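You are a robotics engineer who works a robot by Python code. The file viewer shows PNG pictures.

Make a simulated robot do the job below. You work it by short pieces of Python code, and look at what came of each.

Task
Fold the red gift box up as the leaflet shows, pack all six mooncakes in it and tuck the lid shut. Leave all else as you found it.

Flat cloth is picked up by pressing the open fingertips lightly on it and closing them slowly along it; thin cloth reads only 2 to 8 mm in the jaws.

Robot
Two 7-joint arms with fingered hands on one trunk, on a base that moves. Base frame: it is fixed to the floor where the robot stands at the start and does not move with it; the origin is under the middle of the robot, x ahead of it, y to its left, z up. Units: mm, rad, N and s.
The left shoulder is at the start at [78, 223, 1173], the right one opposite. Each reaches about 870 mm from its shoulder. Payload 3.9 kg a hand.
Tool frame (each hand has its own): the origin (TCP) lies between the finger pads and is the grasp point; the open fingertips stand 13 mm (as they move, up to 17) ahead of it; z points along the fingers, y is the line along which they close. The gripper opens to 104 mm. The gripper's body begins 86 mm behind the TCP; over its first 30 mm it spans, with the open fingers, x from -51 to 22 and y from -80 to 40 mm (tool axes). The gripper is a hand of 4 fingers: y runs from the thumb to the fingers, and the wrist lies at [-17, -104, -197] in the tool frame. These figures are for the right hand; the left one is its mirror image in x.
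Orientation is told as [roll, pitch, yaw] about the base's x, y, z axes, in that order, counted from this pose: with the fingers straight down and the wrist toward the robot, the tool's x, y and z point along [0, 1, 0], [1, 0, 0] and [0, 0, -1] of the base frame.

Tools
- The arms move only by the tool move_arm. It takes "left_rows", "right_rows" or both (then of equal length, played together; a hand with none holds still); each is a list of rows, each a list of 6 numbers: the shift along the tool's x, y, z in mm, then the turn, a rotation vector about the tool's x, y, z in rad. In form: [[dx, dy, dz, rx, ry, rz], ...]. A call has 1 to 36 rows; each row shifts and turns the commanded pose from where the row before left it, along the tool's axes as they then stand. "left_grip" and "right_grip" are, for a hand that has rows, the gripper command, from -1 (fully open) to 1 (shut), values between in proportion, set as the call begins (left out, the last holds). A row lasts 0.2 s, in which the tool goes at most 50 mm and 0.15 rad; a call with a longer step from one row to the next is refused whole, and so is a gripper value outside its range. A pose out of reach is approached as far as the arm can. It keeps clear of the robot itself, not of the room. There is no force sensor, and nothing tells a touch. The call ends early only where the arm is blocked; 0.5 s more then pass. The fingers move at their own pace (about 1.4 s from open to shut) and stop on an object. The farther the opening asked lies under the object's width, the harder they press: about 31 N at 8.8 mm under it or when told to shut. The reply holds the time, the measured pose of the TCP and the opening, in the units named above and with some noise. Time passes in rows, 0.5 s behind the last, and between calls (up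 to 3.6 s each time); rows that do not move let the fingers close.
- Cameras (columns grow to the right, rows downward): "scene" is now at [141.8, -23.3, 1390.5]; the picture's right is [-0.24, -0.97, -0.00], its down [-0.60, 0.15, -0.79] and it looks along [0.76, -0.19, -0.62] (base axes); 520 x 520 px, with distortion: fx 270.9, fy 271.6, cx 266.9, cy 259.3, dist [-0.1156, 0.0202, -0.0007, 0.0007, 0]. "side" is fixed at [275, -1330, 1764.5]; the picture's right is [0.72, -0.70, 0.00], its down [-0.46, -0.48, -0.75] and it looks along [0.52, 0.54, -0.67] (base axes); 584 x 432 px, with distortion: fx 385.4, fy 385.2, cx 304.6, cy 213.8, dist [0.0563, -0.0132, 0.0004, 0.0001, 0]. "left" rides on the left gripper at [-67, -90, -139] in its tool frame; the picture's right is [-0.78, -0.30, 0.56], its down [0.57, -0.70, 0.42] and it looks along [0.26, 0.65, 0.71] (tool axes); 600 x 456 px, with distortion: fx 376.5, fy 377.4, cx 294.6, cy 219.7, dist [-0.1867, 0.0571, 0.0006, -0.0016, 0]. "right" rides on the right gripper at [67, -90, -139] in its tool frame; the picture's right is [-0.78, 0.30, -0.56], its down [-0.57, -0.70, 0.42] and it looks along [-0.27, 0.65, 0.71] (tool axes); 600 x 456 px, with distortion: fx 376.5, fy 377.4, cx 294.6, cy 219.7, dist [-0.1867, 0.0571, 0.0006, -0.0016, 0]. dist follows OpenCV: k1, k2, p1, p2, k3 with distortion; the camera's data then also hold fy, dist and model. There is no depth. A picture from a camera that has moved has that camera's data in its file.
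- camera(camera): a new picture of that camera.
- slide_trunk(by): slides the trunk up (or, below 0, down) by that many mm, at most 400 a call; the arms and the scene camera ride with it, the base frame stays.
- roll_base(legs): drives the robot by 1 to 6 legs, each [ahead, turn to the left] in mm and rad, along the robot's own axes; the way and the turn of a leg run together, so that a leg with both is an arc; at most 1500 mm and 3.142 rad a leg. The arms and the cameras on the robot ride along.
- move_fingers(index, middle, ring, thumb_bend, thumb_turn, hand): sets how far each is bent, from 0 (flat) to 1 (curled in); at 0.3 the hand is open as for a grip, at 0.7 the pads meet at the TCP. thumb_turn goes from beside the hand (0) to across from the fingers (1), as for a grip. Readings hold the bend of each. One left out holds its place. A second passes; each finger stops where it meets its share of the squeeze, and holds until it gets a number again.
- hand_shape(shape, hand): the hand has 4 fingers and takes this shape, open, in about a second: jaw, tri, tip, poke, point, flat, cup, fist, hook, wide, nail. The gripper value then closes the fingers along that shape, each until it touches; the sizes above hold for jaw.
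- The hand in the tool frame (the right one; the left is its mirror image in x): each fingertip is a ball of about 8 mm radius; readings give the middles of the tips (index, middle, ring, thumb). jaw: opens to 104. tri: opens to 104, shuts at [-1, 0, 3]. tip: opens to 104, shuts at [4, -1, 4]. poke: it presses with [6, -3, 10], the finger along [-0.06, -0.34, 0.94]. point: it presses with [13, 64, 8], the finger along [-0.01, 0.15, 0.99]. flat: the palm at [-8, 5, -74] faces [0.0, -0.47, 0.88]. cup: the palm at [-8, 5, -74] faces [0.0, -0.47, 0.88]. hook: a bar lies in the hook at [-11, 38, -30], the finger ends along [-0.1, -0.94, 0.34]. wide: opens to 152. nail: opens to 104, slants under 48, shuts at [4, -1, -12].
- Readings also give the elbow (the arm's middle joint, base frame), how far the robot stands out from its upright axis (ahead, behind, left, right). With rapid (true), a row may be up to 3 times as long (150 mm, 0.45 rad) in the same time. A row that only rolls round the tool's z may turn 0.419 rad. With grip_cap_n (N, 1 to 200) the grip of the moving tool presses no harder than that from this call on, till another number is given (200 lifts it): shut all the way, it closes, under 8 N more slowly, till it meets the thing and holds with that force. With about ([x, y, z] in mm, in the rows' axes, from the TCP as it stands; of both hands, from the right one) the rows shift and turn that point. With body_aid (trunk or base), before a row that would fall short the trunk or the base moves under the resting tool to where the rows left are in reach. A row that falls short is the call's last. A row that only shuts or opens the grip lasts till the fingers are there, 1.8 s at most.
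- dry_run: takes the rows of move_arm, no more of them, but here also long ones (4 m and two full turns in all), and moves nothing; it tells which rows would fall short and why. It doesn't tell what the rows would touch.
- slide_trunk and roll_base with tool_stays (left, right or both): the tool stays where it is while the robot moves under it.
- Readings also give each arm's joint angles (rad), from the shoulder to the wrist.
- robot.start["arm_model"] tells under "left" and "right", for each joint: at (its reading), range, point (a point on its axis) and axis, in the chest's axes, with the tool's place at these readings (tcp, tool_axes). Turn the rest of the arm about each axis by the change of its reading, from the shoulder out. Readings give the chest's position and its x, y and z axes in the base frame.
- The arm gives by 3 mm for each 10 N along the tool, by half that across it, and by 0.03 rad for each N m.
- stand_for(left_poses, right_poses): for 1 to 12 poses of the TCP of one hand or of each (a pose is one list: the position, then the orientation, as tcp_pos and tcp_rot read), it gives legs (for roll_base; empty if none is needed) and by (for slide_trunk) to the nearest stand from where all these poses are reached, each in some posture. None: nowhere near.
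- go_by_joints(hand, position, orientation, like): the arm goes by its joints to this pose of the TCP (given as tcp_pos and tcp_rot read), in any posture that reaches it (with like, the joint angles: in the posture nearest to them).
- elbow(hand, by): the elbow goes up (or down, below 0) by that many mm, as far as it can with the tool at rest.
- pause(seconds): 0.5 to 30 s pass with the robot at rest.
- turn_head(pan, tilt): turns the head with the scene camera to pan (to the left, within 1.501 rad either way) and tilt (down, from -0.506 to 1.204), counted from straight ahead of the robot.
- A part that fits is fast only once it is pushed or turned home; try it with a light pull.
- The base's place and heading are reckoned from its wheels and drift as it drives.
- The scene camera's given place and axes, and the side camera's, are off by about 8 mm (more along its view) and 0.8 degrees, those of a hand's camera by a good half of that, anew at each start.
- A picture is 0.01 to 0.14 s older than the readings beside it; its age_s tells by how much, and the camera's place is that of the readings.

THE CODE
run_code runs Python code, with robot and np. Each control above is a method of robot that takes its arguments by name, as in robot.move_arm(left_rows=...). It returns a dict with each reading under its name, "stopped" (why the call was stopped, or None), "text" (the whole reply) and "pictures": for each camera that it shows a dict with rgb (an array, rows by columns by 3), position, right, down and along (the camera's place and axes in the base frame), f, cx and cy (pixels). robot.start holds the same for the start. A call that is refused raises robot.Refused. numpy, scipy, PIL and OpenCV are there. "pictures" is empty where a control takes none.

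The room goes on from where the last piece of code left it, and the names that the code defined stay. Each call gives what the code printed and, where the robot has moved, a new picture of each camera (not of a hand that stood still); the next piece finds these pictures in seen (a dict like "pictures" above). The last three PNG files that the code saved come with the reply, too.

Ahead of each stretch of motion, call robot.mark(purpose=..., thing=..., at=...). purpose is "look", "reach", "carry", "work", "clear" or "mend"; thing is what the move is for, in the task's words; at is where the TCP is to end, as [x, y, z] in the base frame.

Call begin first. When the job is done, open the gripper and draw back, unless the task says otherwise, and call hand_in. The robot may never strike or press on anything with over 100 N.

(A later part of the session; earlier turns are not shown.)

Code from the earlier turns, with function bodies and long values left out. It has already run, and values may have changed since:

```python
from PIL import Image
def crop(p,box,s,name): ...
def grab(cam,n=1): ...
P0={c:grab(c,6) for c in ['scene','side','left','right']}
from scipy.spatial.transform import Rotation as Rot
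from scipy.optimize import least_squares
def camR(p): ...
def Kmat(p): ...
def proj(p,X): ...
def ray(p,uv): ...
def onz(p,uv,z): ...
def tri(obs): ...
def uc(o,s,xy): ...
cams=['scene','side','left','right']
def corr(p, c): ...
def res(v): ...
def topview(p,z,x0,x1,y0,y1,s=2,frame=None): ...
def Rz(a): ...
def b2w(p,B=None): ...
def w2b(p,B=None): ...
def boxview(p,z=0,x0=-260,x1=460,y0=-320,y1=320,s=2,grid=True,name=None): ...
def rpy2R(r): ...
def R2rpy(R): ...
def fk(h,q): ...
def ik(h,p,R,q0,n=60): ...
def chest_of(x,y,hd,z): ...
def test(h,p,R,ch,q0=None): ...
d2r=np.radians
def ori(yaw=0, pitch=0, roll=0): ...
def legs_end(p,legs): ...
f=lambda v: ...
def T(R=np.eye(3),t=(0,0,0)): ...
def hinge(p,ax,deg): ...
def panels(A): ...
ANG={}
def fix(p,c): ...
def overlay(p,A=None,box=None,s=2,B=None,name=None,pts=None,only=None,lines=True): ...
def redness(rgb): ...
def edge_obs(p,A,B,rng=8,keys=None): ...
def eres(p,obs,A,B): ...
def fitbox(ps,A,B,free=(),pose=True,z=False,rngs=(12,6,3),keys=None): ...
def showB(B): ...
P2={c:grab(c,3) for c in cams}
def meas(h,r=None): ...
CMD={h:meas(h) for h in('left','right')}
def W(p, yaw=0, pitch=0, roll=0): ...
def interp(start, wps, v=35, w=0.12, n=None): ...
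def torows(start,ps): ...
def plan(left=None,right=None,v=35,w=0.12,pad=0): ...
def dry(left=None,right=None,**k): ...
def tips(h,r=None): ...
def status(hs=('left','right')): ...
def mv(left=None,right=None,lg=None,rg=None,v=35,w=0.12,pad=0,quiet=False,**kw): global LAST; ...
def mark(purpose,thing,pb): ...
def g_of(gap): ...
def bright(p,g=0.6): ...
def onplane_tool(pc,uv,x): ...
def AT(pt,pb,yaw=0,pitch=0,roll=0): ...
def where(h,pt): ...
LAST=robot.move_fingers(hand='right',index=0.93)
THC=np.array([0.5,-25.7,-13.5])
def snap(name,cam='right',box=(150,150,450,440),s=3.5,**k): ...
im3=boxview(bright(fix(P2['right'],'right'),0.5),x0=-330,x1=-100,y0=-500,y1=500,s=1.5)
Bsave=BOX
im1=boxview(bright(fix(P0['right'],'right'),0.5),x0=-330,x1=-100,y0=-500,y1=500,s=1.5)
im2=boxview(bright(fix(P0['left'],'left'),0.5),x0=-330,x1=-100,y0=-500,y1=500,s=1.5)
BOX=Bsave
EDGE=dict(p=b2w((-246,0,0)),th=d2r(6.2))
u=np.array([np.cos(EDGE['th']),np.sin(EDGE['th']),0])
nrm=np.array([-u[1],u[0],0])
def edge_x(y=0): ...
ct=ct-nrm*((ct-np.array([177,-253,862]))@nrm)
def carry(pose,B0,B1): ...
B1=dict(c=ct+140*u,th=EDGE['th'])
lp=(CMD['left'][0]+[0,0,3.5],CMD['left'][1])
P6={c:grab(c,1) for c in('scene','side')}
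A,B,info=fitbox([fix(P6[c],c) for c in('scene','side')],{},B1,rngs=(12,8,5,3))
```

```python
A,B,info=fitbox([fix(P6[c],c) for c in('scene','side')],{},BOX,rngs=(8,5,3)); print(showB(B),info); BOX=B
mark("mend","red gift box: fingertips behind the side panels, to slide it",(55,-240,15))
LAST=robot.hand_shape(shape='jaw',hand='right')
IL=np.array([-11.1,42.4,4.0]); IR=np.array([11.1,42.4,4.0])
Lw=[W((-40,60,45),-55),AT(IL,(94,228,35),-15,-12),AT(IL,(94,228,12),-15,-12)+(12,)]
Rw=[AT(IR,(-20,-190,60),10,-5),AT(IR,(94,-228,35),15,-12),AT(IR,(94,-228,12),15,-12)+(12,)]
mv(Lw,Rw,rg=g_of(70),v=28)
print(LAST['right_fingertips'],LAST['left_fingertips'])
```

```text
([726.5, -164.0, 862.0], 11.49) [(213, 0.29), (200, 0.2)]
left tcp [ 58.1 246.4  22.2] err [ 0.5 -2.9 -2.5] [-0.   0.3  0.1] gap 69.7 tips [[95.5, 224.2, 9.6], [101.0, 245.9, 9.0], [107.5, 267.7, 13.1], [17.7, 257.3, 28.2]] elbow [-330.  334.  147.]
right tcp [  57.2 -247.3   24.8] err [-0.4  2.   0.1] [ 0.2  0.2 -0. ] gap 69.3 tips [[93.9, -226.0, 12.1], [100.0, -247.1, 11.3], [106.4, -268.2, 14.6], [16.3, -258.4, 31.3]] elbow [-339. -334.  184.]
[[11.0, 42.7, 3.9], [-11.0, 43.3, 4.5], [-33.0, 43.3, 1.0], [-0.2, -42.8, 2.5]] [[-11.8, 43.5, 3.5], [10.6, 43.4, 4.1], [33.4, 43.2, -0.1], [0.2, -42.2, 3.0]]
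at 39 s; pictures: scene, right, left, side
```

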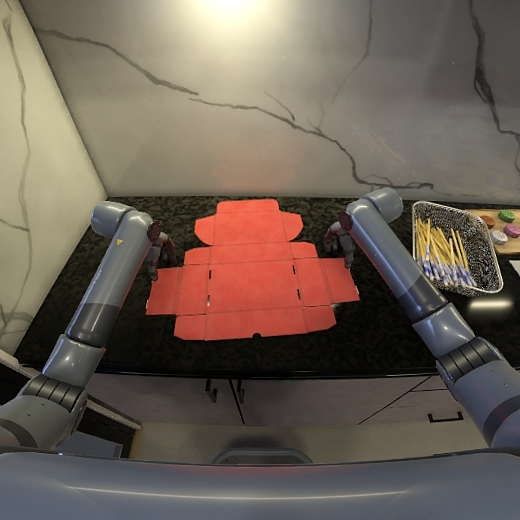

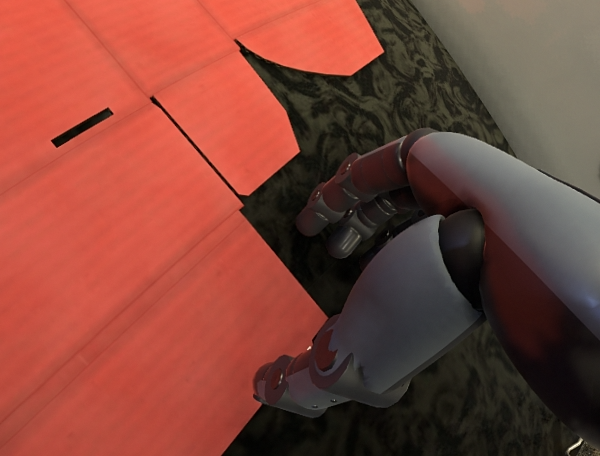

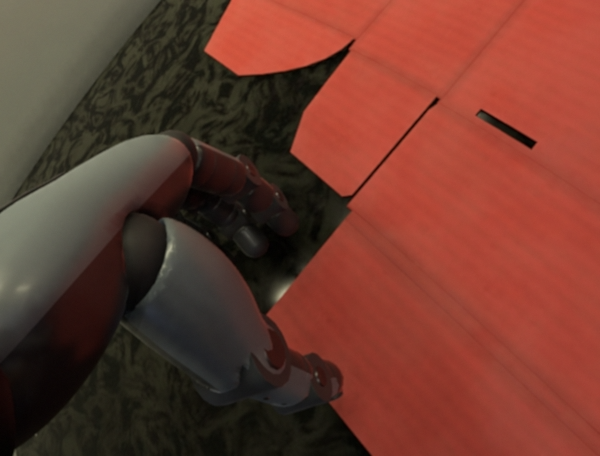

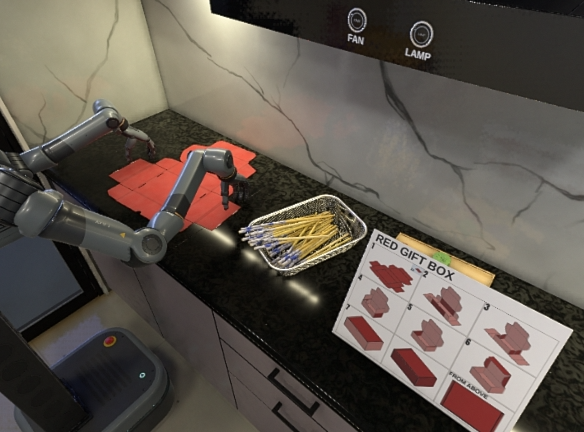

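```python
def sync(*hs):
    for h in hs: CMD[h]=meas(h)
sync('left','right')
P7={c:grab(c,2) for c in cams}
ct=EDGE['p']+45*u; ct=ct+nrm*((BOX['c']-ct)@nrm); B1=dict(c=ct+140*u,th=EDGE['th']); print(ct)
robot.mark(purpose="carry",thing="red gift box: slide it to the counter's edge",at=[float(x) for x in carry(AT(IR,(82,-228,6.5),15,-12),BOX,dict(c=ct,th=EDGE['th']))[0]])
l0=AT(IL,(90,226,6.8),-15,-12); r0=AT(IR,(90,-226,6.4),15,-12)
l1=AT(IL,(82.5,226,6.8),-15,-12); r1=AT(IR,(82.5,-226,6.4),15,-12)
nn=8
ps={'left':[l0,l1]+interp(l1,[carry(l1,BOX,B1)],v=100,n=nn),'right':[r0,r1]+interp(r1,[carry(r1,BOX,B1)],v=100,n=nn)}
mv(ps['left'],ps['right'],v=20)
P6={c:grab(c,1) for c in('scene','side')}
A,B,info=fitbox([fix(P6[c],c) for c in('scene','side')],{},B1,rngs=(12,8,5,3)); print(showB(B1),showB(B),info)
```

```text
[ 527.3 -185.6  862. ]
left tcp [  7.7 250.4  20.7] err [-0.9  2.9  1.2] [-0.1 -0.5 -0. ] gap 69.4 tips [[41.8, 226.2, 8.3], [50.5, 245.8, 8.0], [59.0, 267.0, 12.2], [-31.6, 265.1, 26.1]] elbow [-375.  349.  135.]
right tcp [ -37.7 -244.5   21.1] err [-0.6  0.4  2. ] [-0.  -0.8 -0.1] gap 69.7 tips [[1.0, -226.8, 8.9], [5.2, -248.4, 8.3], [9.5, -270.0, 11.8], [-79.5, -251.8, 27.0]] elbow [-428. -350.  147.]
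([666.5, -170.5, 862.0], 6.2) ([676.7, -167.0, 862.0], 6.16) [(214, 0.23), (262, 0.28)]
at 42 s; pictures: scene, right, left, side
```

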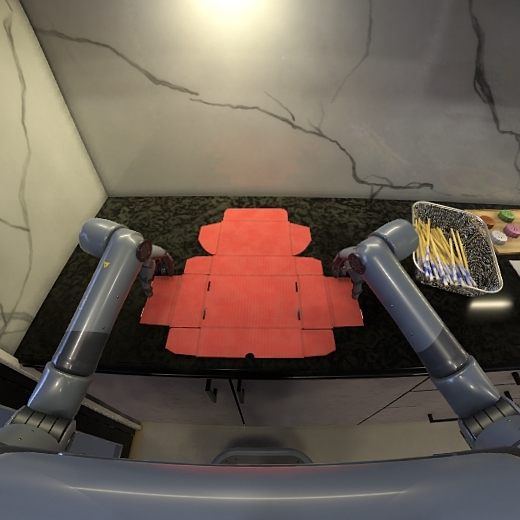

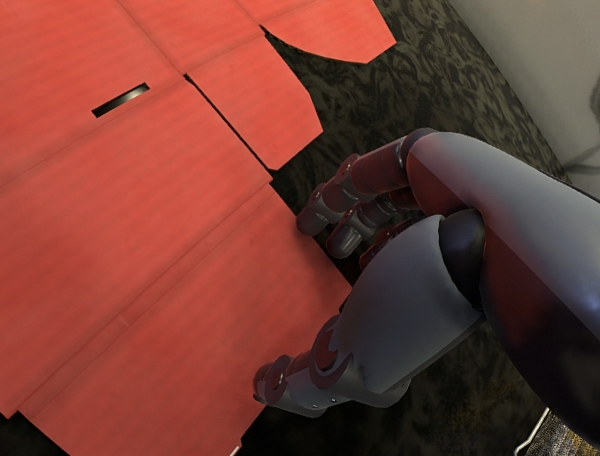

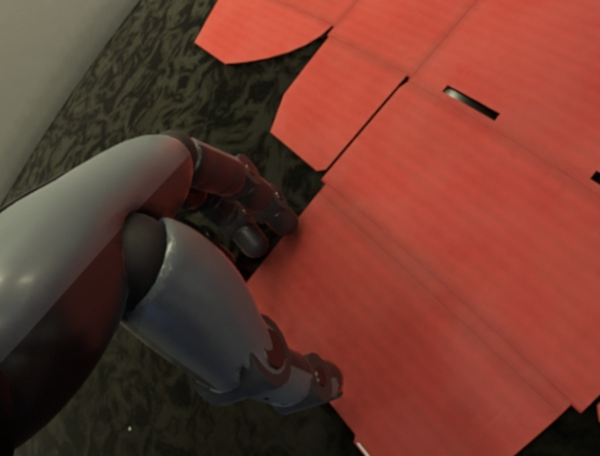

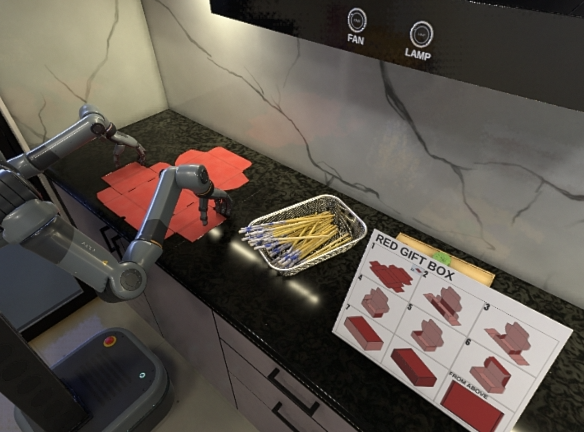

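```python
BOX=B; status()
for h in('left','right'):
    p=fix(seen[h],h); A,B,info=fitbox([p],{},BOX,rngs=(20,12,8,5,3)); print(h,showB(B),info)
overlay(bright(fix(seen['right'],'right')),box=(220,130,420,330),s=5,pts=b2w(tips('right')),name='a.png')
overlay(bright(fix(seen['left'],'left')),box=(170,130,370,330),s=5,pts=b2w(tips('left')),name='b.png')
```

```text
left tcp [ 34.3 247.7  20.7] err [-1.1  2.8  1.2] [-0.1 -0.5 -0. ] gap 69.4 tips [[70.4, 226.8, 8.3], [77.3, 247.1, 8.0], [83.8, 269.0, 12.2], [-6.2, 258.7, 26.1]] elbow [-356.  310.  136.]
right tcp [  35.  -249.3   21.1] err [-0.7  0.3  2. ] [-0.  -0.8 -0.1] gap 69.7 tips [[71.9, -228.1, 8.9], [78.0, -249.2, 8.3], [84.4, -270.3, 11.8], [-6.0, -260.4, 27.0]] elbow [-344. -391.  147.]
left ([677.0, -168.3, 862.0], 6.42) [(44, 0.14)]
right ([674.5, -169.9, 862.0], 6.39) [(44, 0.36)]
at 42 s; pictures: a.png, b.png
```

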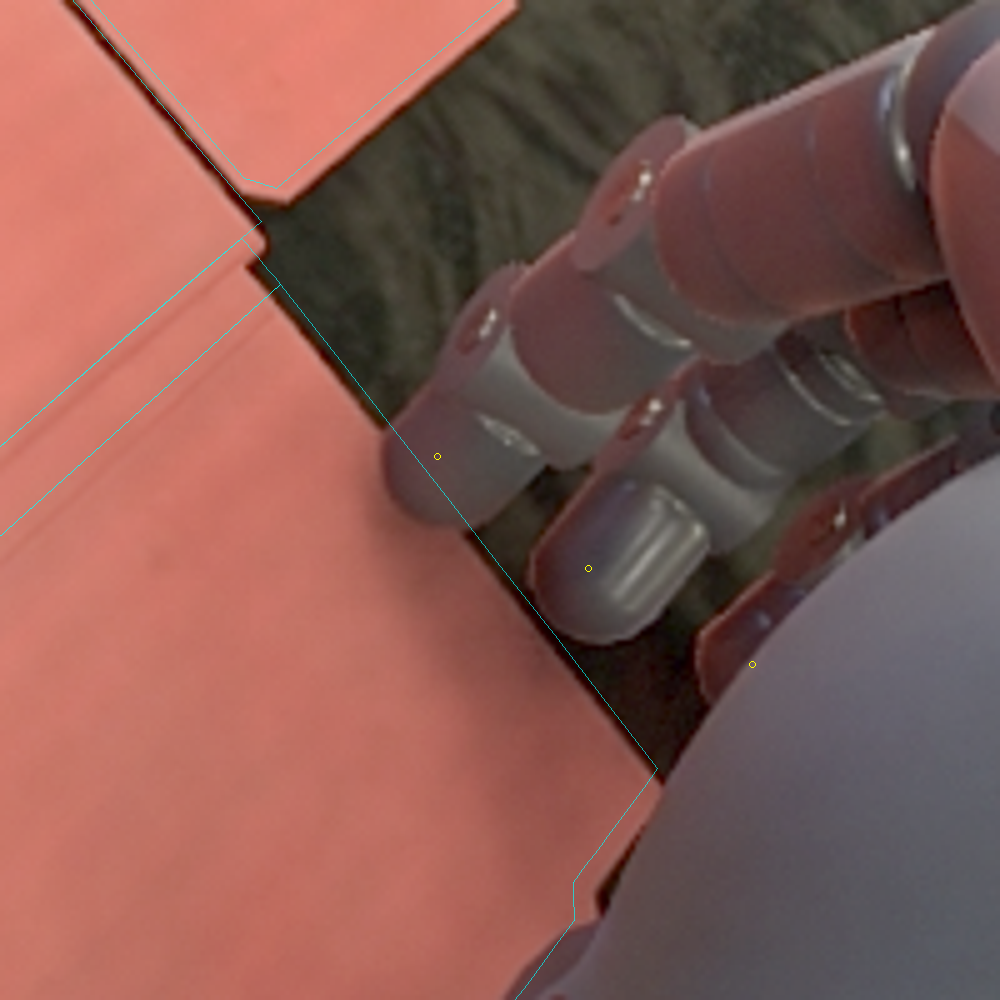

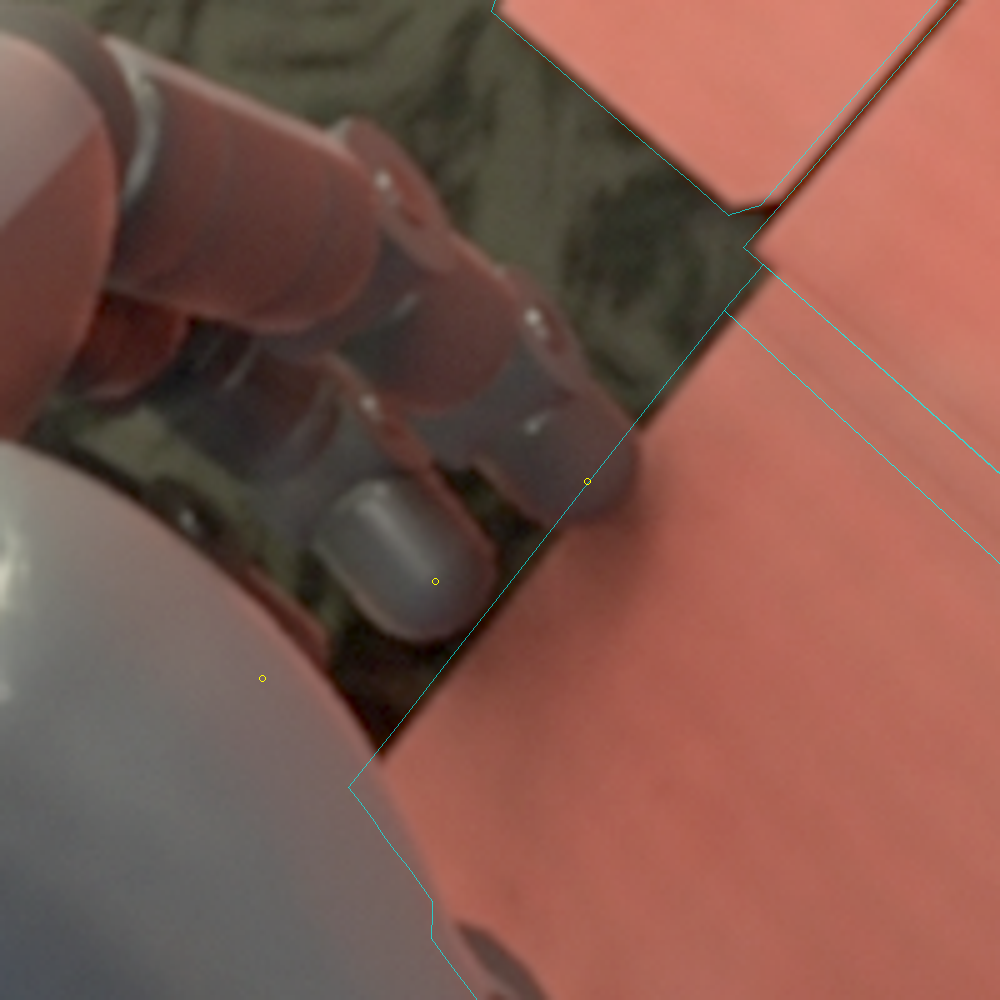

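```python
def ride(fn,**k):
    # base or trunk move with the arms riding along: carry the commanded poses
    global LAST
    old={h:meas(h) for h in CMD}; LAST=fn(**k)
    for h in CMD:
        p,R=meas(h); dR=R@old[h][1].T
        CMD[h]=(p+dR@(CMD[h][0]-old[h][0]),dR@CMD[h][1])
    print(LAST['stopped'],LAST['robot x, y, heading'],LAST['chest position'])
ride(robot.roll_base,legs=[[-148,0]])
P6={c:grab(c,2) for c in cams}
Bg=dict(c=BOX['c']-148*u,th=BOX['th'])
for c in cams:
    A,B,info=fitbox([fix(P6[c],c)],{},Bg,rngs=(25,16,12,8,5,3) if c in('left','right') else (10,8,5,3)); print(c,showB(B),info)
```

```text
None [30.8, -269.5, 0.12] [29.6, -269.9, 1251.1]
scene ([528.9, -181.7, 862.0], 4.38) [(215, 0.24)]
side ([530.0, -179.8, 862.0], 4.6) [(312, 0.39)]
left ([533.5, -187.2, 862.0], 5.9) [(39, 0.46)]
right ([530.2, -181.8, 862.0], 4.61) [(44, 0.32)]
at 44 s; pictures: scene, right, left, side
```

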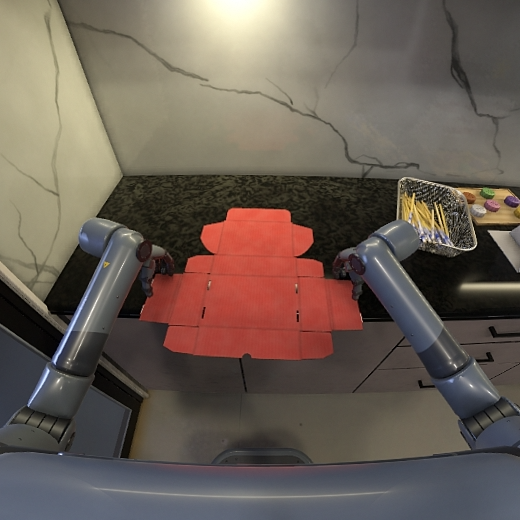

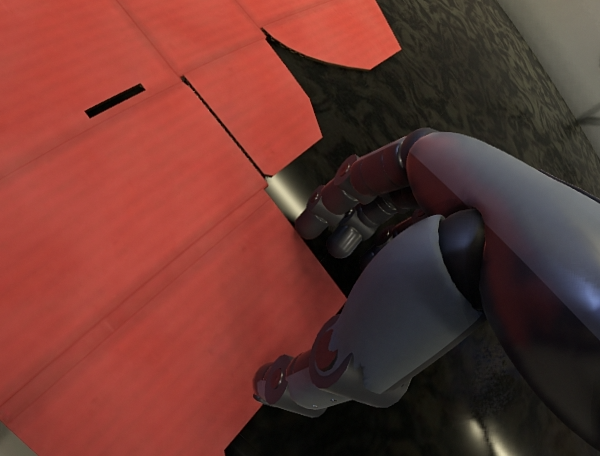

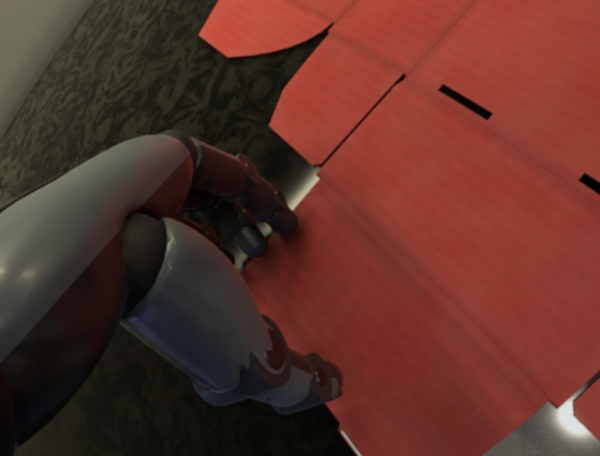

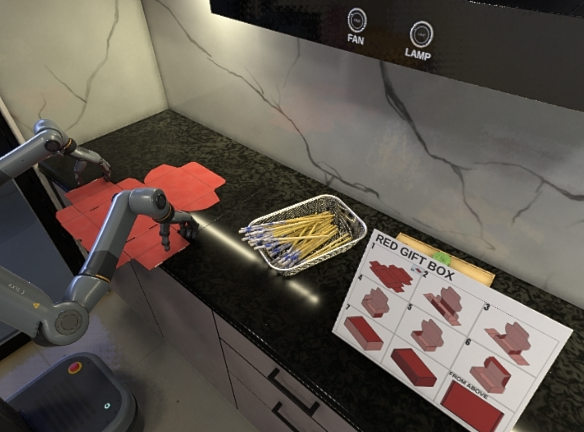

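```python
A,B,info=fitbox([fix(P6[c],c) for c in('scene','side')],{},Bg,free=['F'],rngs=(10,8,5,3)); print(A,showB(B),info); BOX=B
print('edge',[edge_x(y) for y in(-260,0,260)])
TJ=np.array([0,-43.5,3.0])   # thumb ball, jaw at 70 mm
def arcF(t,rho=58,off=10.0,y=-55):
    a=d2r(t); return np.array([-79-rho*np.cos(a)-off*np.sin(a),y,rho*np.sin(a)-off*np.cos(a)])
Lw=[(CMD['left'][0]+[0,0,25],CMD['left'][1],13),W((25,55,40),-60),W((25,55,18),-60)+(11,),W((25,55,9.5),-60)+(5,)]
Rw=[(CMD['right'][0]+[0,0,25],CMD['right'][1],13),AT(TJ,(-175,-120,45),20,35),AT(TJ,(-180,-60,-18),20,52),AT(TJ,arcF(-8),20,55)+(20,)]
dry(Lw,Rw)
print(test('right',*Rw[-1][:2],chest_of(*LAST['robot x, y, heading'],1251),LAST['right_joint angles'])[0])
```

```text
{'F': np.float64(-1.4756531178219081)} ([529.5, -180.9, 862.0], 4.39) [(214, 0.23), (312, 0.43)]
edge [np.float64(-39.5497857414247), np.float64(-47.7552015840529), np.float64(-55.9606174266811)]
15 every row is in reach
left fingertips at the last pose, as now bent (base frame): [[564.0, -163.0, 869.0], [581.0, -150.0, 869.0], [600.0, -138.0, 873.0], [524.0, -86.0, 870.0]]
right fingertips at the last pose, as now bent (base frame): [[439.0, -214.0, 911.0], [449.0, -234.0, 913.0], [455.0, -255.0, 915.0], [399.0, -244.0, 843.0]]
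[-0.8 -0.  -0.7  2.  -0.1  0.3 -0.3]
at 44 s; pictures: scene, side
```

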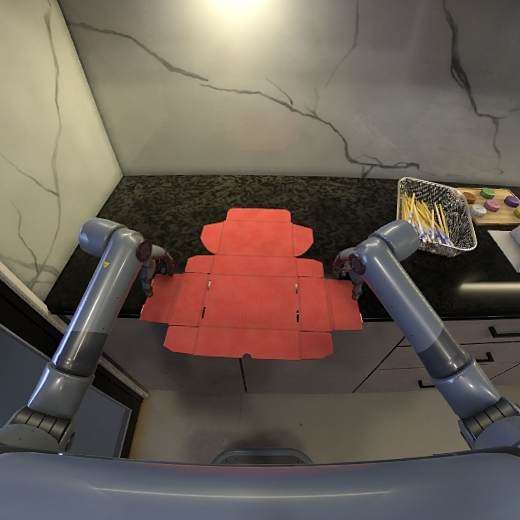

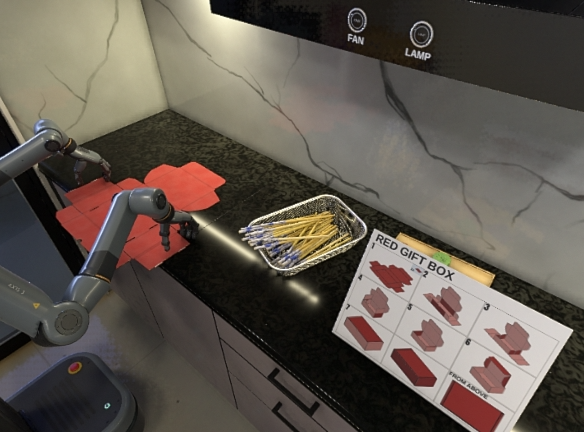

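```python
mark("reach","red gift box: hold its floor, thumb under the front wall",w2b(Rw[-1][0]))
mv(Lw,Rw)
snap('a.png',box=(0,0,600,456),s=2)
```

```text
left tcp [23.5 58.3 13.1] err [-1.5  3.3  3.6] [-0.3 -0.6  0. ] gap 69.9 tips [[35.4, 15.1, 10.0], [54.9, 26.8, 9.4], [74.1, 37.6, 13.8], [1.9, 96.8, 9.2]] elbow [-339.  271.  135.]
right tcp [-113.9  -45.    17.1] err [ 0.   2.3 -2.3] [ 0.  -1.  -0.1] gap 69.8 tips [[-92.8, -25.4, 49.1], [-85.8, -46.3, 50.1], [-79.2, -67.3, 52.6], [-134.9, -52.4, -21.3]] elbow [-496. -410.  144.]
at 48 s; pictures: scene, right, left, side, a.png
```

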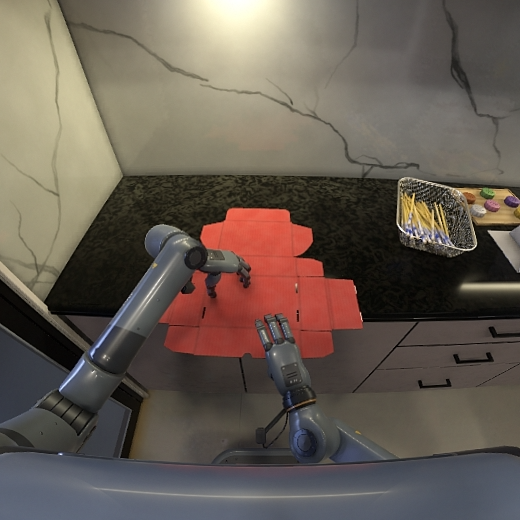

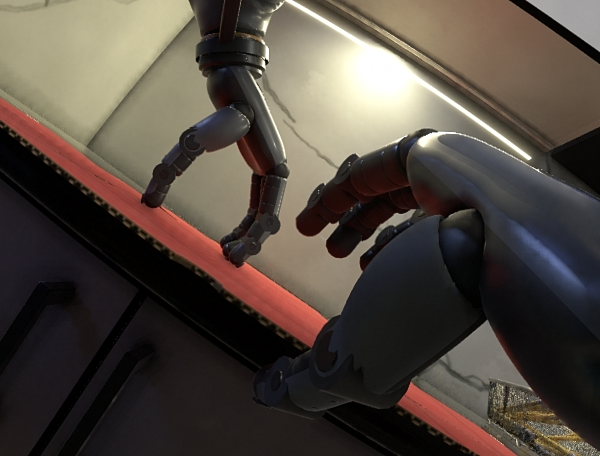

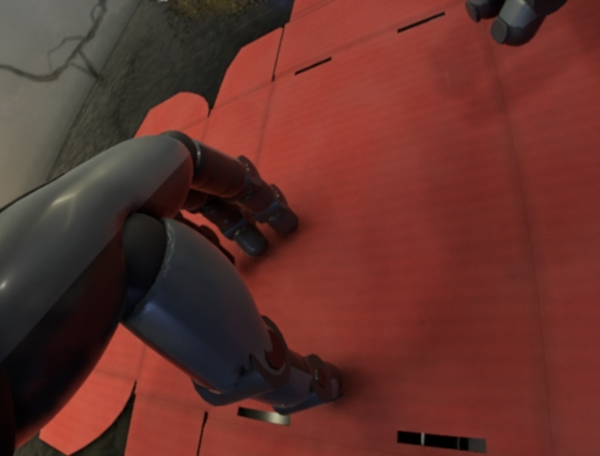

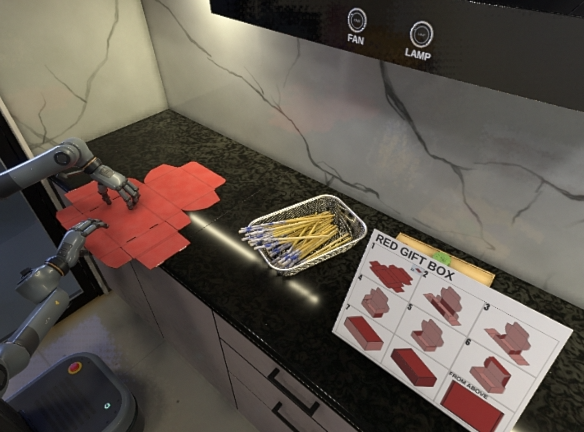

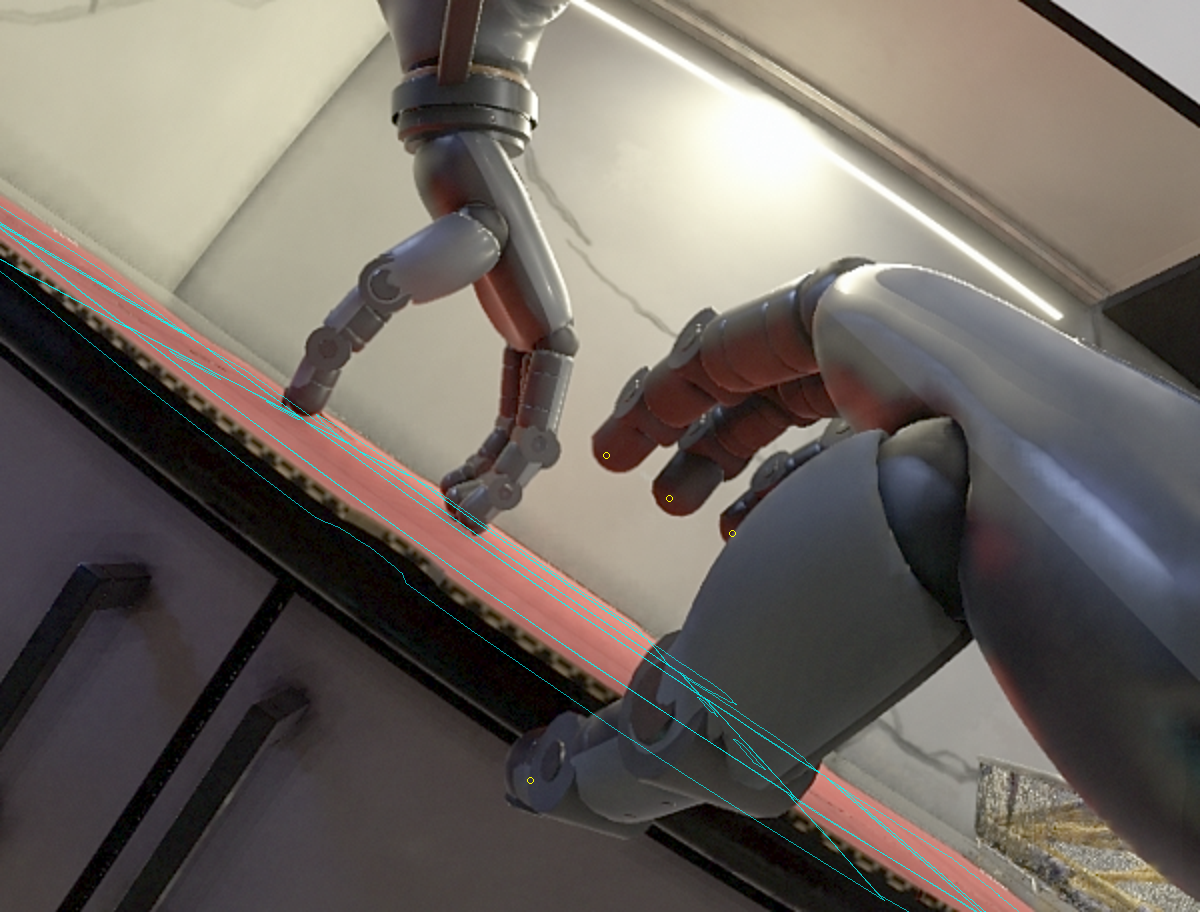

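```python
Phand=fix(seen['right'],'right'); Phand_left=meas('left')
sync('right')
pit=lambda t:55-0.45*max(t,0)
mark("work","red gift box: fold up the front wall",w2b(AT(TJ,arcF(105),20,pit(105))[0]))
mv(None,[AT(TJ,arcF(t),20,pit(t)) for t in range(5,106,10)])
def look(free,cs=('scene','side'),A0=None,pose=True,rngs=(10,7,5,3),n=1,keys=None):
    global PP
    PP={c:fix(grab(c,n),c) for c in cams}
    A,B,info=fitbox([PP[c] for c in cs],A0 if A0 is not None else ANG,BOX,free=free,pose=pose,rngs=rngs,keys=keys)
    print({k:round(float(v),1) for k,v in A.items()},showB(B),info); return A,B
A,B=look(['F'],A0={'F':105})
overlay(PP['scene'],A,box=(130,180,390,380),s=4,B=B,name='a.png')
mv(None,[AT(TJ,arcF(t),20,pit(105)) for t in (90,75,60)])
A,B=look(['F'],A0={'F':80})
overlay(PP['scene'],A,box=(130,180,390,380),s=4,B=B,name='b.png')
overlay(PP['side'],A,box=(40,130,240,290),s=5,B=B,name='c.png')
```

```text
right tcp [-34.  -40.6  69.6] err [-0.5 -0.2  2.1] [0.5 0.3 0.6] gap 68.4 tips [[1.0, -15.7, 71.3], [9.0, -36.2, 72.0], [17.9, -56.4, 74.1], [-71.9, -54.4, 60.6]] elbow [-384. -312.  102.]
{'F': 80.4} ([558.4, -187.1, 862.0], 8.28) [(205, 2.11), (107, 1.32)]
right tcp [-77.8 -40.8  55.3] err [-1.2 -0.4  1.2] [-0.2 -0.   0.1] gap 69.2 tips [[-42.5, -16.2, 56.8], [-34.7, -36.8, 57.8], [-26.0, -57.0, 60.2], [-117.4, -55.4, 46.5]] elbow [-424. -322.  105.]
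{'F': 93.2} ([522.2, -176.6, 862.0], 2.4) [(197, 1.79), (225, 1.4)]
at 52 s; pictures: scene, right, side, a.png, b.png, c.png
```

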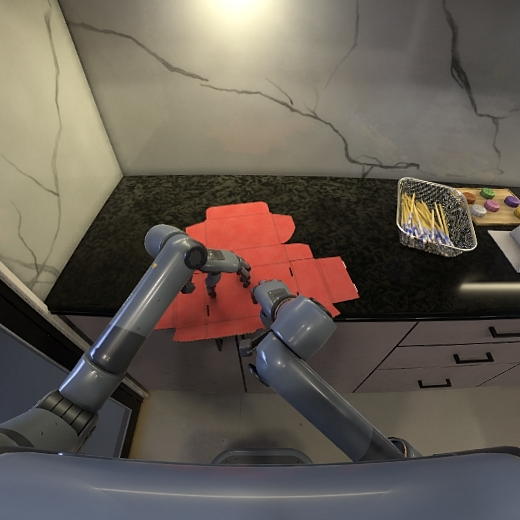

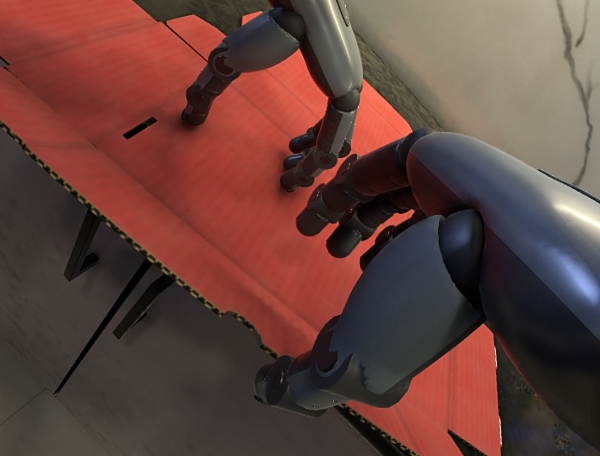

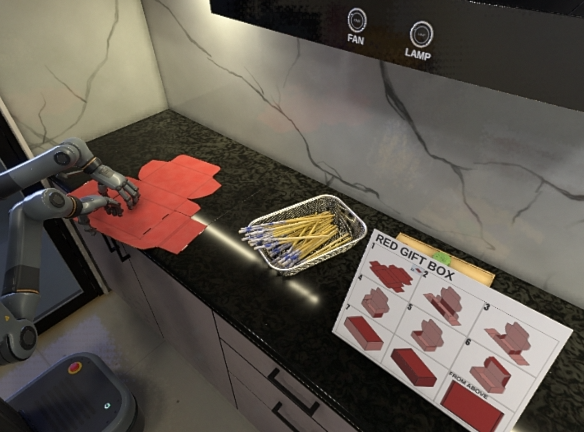

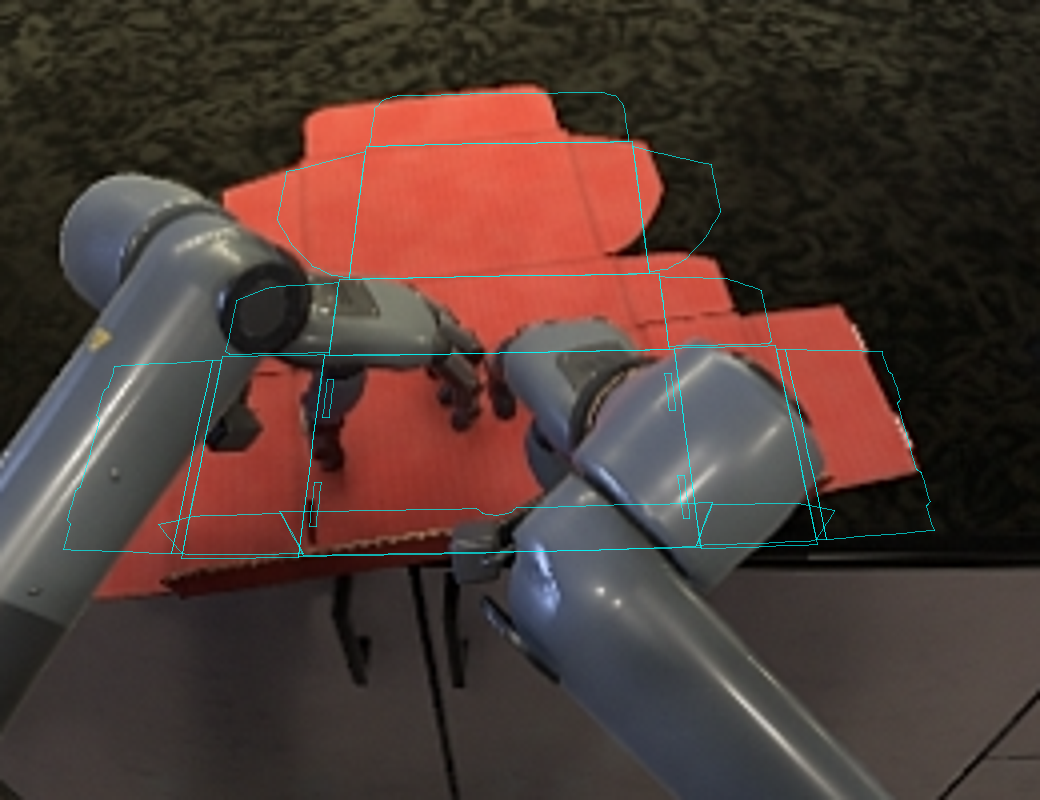

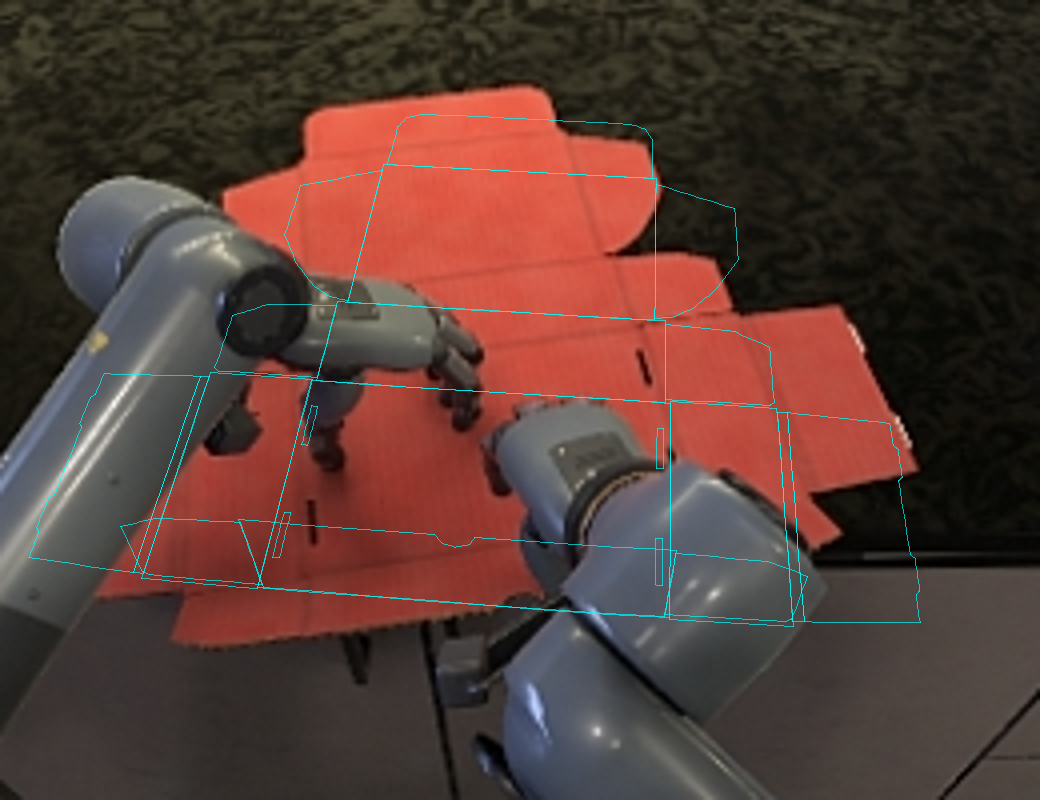

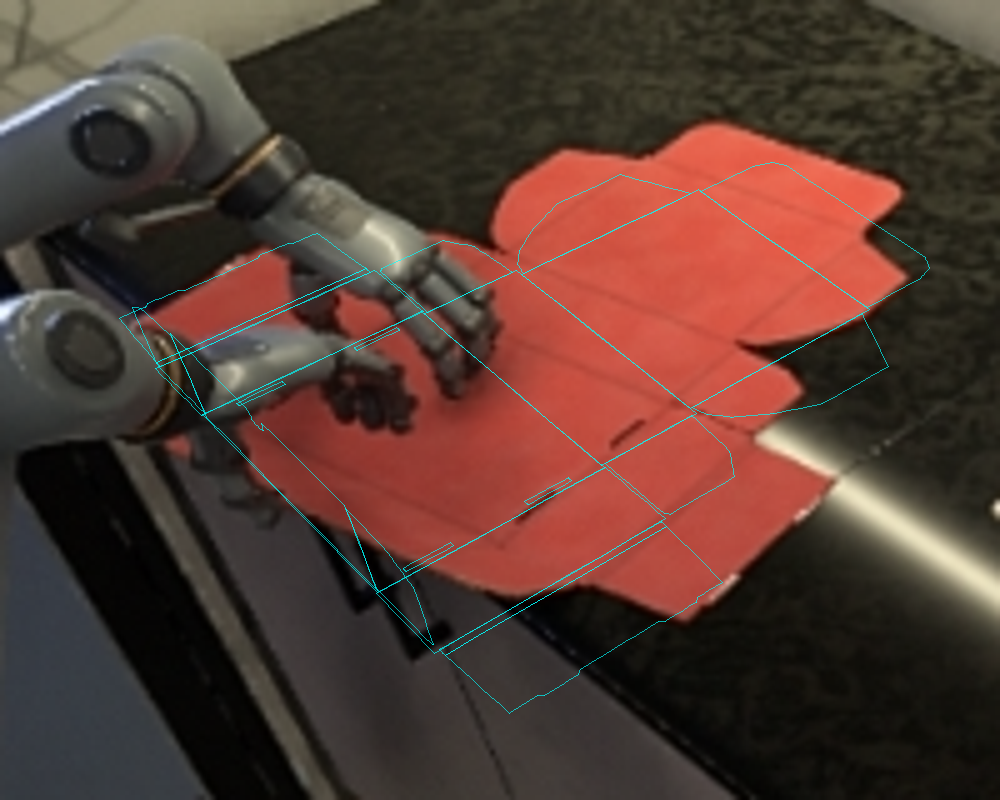

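```python
def pick(p,o,s,xy,z=0): return onz(p,uc(o,s,xy),BOX['c'][2]+z)[0]
def fitpts(obs,A,B,free=(),pose=True):
    # obs: (picture, pixel, panel, vertex index)
    def mk(v):
        A2=dict(A)
        for i,k in enumerate(free): A2[k]=A.get(k,0)+v[3+i]
        return A2,dict(c=B['c']+np.array([v[0],v[1],0])*pose,th=B['th']+v[2]/200*pose)
    def f(v):
        A2,B2=mk(v); Pn=panels(A2)
        return np.r_[np.concatenate([proj(p,b2w(Pn[k][i],B2))[0]-uv for p,uv,k,i in obs]),v*0.003]
    s=least_squares(f,np.zeros(3+len(free))); A2,B2=mk(s.x); print({k:round(float(v),1) for k,v in A2.items()},showB(B2),'res',np.abs(s.fun[:2*len(obs)]).max().round(1)); return A2,B2
o=(130,180)
A,B=fitpts([(PP['scene'],uc(o,4,(918,468)),'Ir',1),(PP['scene'],uc(o,4,(838,304)),'Ir',10),(PP['scene'],uc(o,4,(223,190)),'Dl',5),(PP['scene'],uc(o,4,(171,637)),'EFl',3)],{'F':40},BOX,['F'])
A,B,info=fitbox([PP['scene'],PP['side']],A,B,free=['F'],rngs=(4,3,2)); print(A,showB(B),info)
BOX=B; ANG=A; status(); print('edge',[edge_x(y) for y in(-260,0,260)])
overlay(PP['scene'],box=(130,180,390,380),s=4,name='a.png'); overlay(bright(PP['right']),s=2,name='b.png',pts=b2w(tips('right')));overlay(bright(PP['left']),s=2,name='c.png')
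```

```text
{'F': 33.4} ([562.8, -177.5, 862.0], 16.85) res 0.7
{'F': np.float64(34.915655803731916)} ([560.3, -178.3, 862.0], 17.23) [(222, 0.4), (210, 0.33)]
left tcp [ 7.4 59.2 13.2] err [0.9 4.5 3.7] [-0.4 -0.6  0.1] gap 69.8 tips [[9.6, 16.2, 10.1], [30.6, 21.3, 9.3], [52.1, 27.9, 13.9], [-5.3, 101.5, 9.2]] elbow [-301.  347.  133.]
right tcp [-115.1  -15.9   55.3] err [-1.3 -0.2  1.2] [-0.2 -0.   0.1] gap 69.2 tips [[-75.2, 0.3, 56.8], [-72.2, -21.5, 57.8], [-68.2, -43.2, 60.2], [-156.9, -21.3, 46.5]] elbow [-516. -213.  105.]
edge [np.float64(-130.78172846143113), np.float64(-80.08977509786428), np.float64(-29.397821734297416)]
at 52 s; pictures: a.png, b.png, c.png
```

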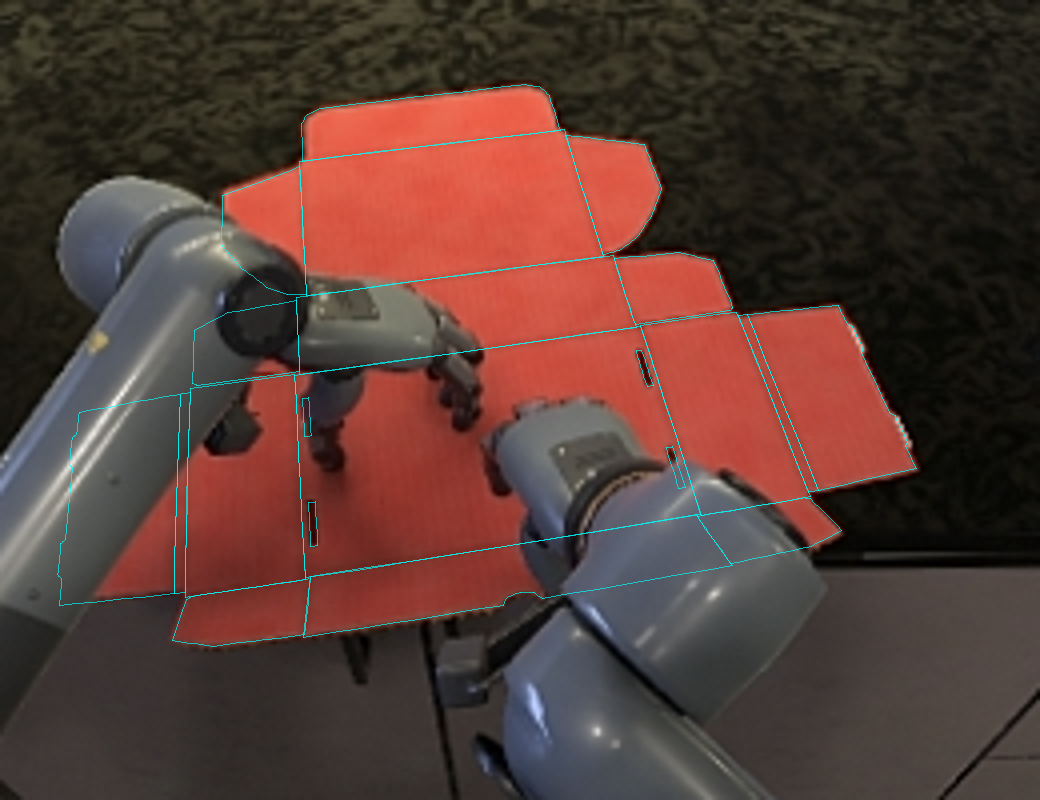

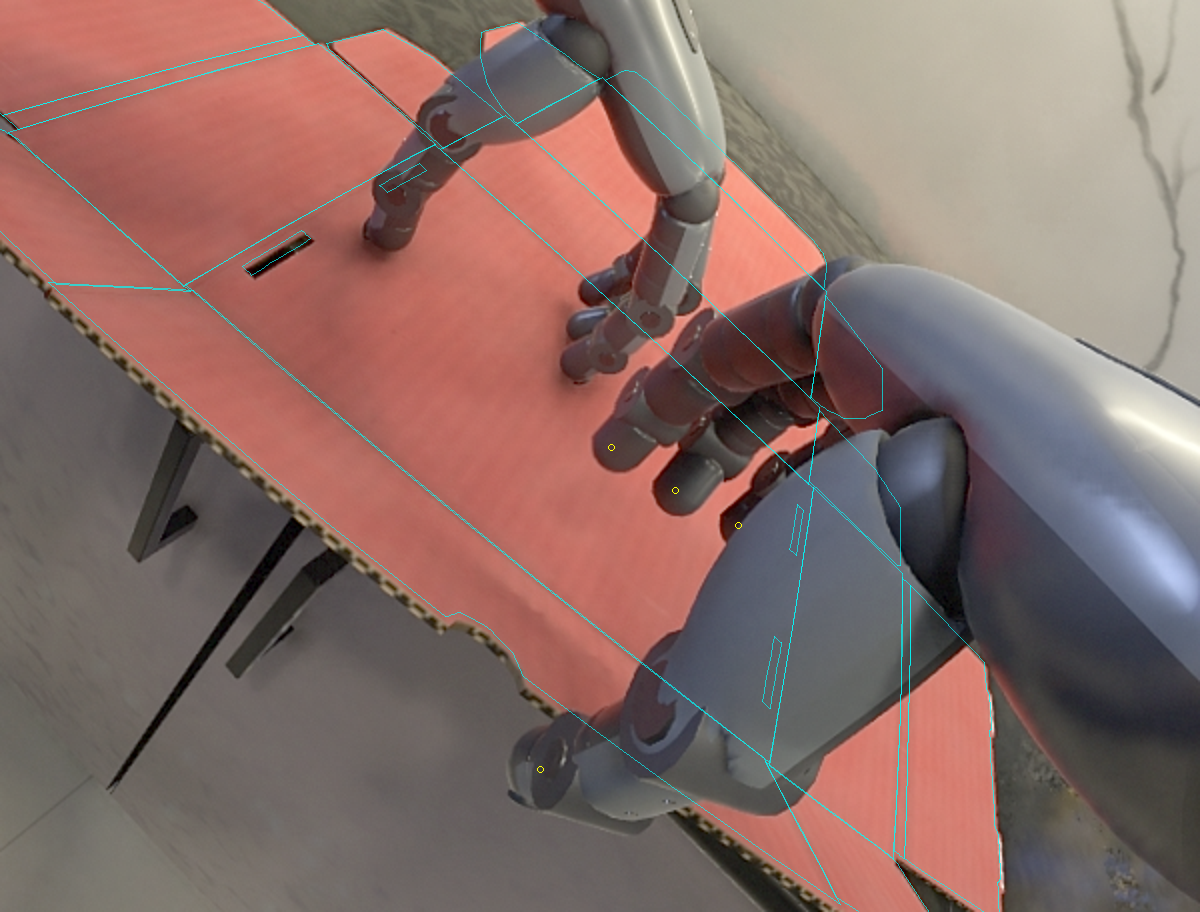

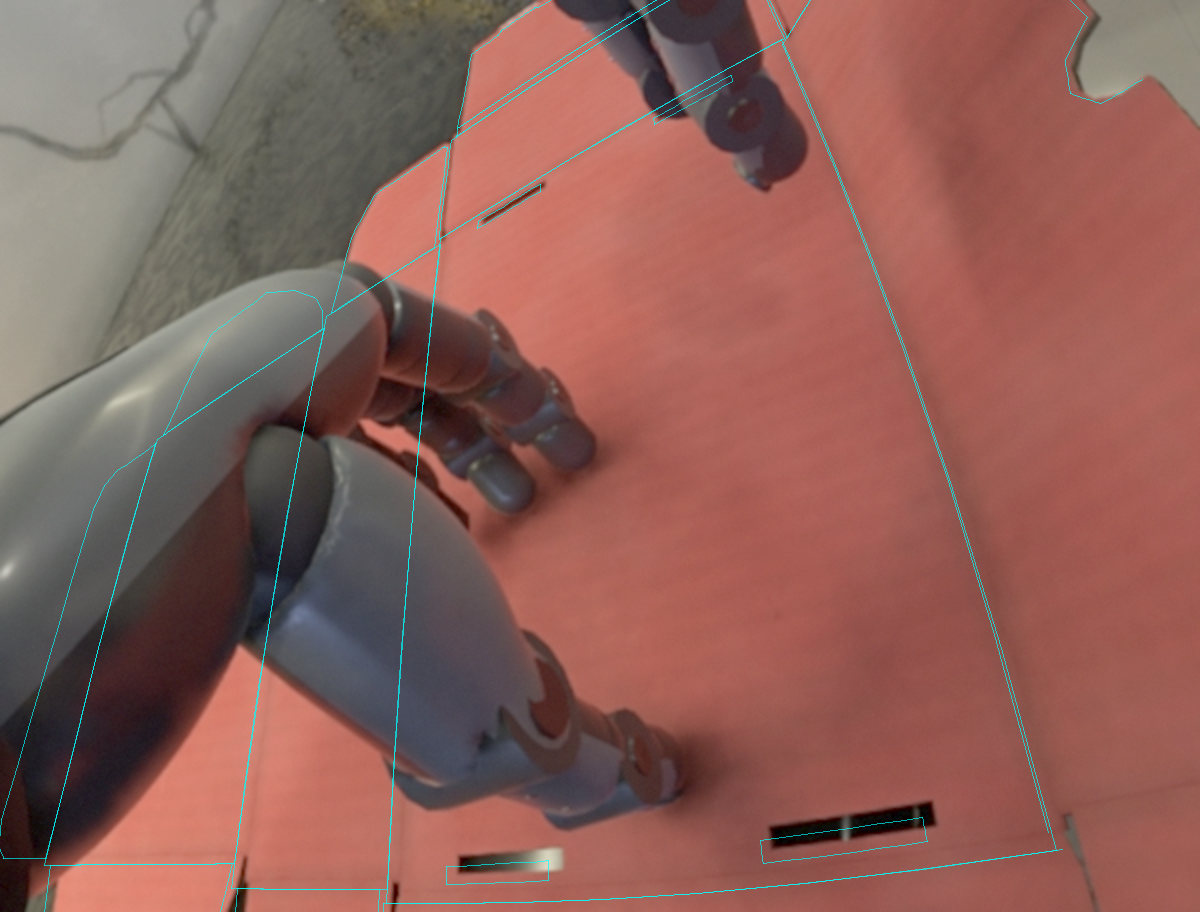

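```python
sync('right')
mark("work","red gift box: fold up the front wall",w2b(AT(TJ,arcF(132,y=-52),0,15)[0]))
pb=w2b(CMD['left'][0])
lp=(b2w([pb[0]+16,pb[1],9.5]),CMD['left'][1]); lp2=(b2w([pb[0]+16,pb[1],5.0]),CMD['left'][1]@Rot.from_rotvec([d2r(-1.5),0,0]).as_matrix())
print(w2b(lp2[0]+lp2[1]@[0,43,4]),w2b(lp2[0]+lp2[1]@[0,-43,4]))
pit=lambda t:np.interp(t,[28,90,132],[40,20,15])
mv([lp+(8,),lp2+(3,)],[AT(TJ,(-158,-45,22),3,35),AT(TJ,arcF(25,y=-52),0,40)],v=15)
mv(None,[AT(TJ,arcF(t,y=-52),0,pit(t)) for t in (35,45,55,65,75,85,95)])
A,B=look(['F'],A0={'F':95},rngs=(6,4,3))
overlay(PP['scene'],A,box=(130,180,390,380),s=4,B=B,name='a.png')
```

```text
[35.1 13.5  2.1] [ 9.8 95.7 -0.1]
left tcp [20.4 57.  13.4] err [-2.   2.3  8.4] [ 0.5 -0.2  0. ] gap 68.8 tips [[22.6, 14.0, 10.7], [43.6, 19.1, 10.0], [65.1, 25.6, 14.7], [7.9, 99.3, 9.0]] elbow [-292.  341.  137.]
right tcp [-103.5  -53.7   46.3] err [ 0.9 -1.7  0.6] [ 0.3  0.2 -0.1] gap 69.2 tips [[-69.1, -43.0, 69.9], [-69.4, -65.0, 70.6], [-69.7, -87.0, 73.1], [-134.5, -53.5, 16.4]] elbow [-626. -194.  124.]
right tcp [-45.5 -53.6  74.3] err [-1.6 -1.6 -1.6] [-0.   0.1  0.4] gap 69.8 tips [[-5.2, -42.4, 84.2], [-5.0, -64.4, 85.2], [-4.1, -86.3, 87.6], [-86.5, -55.3, 56.5]] elbow [-503. -210.   99.]
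{'F': 56.2} ([576.6, -174.8, 862.0], 23.01) [(213, 0.69), (174, 0.52)]
at 57 s; pictures: scene, right, left, side, a.png
```

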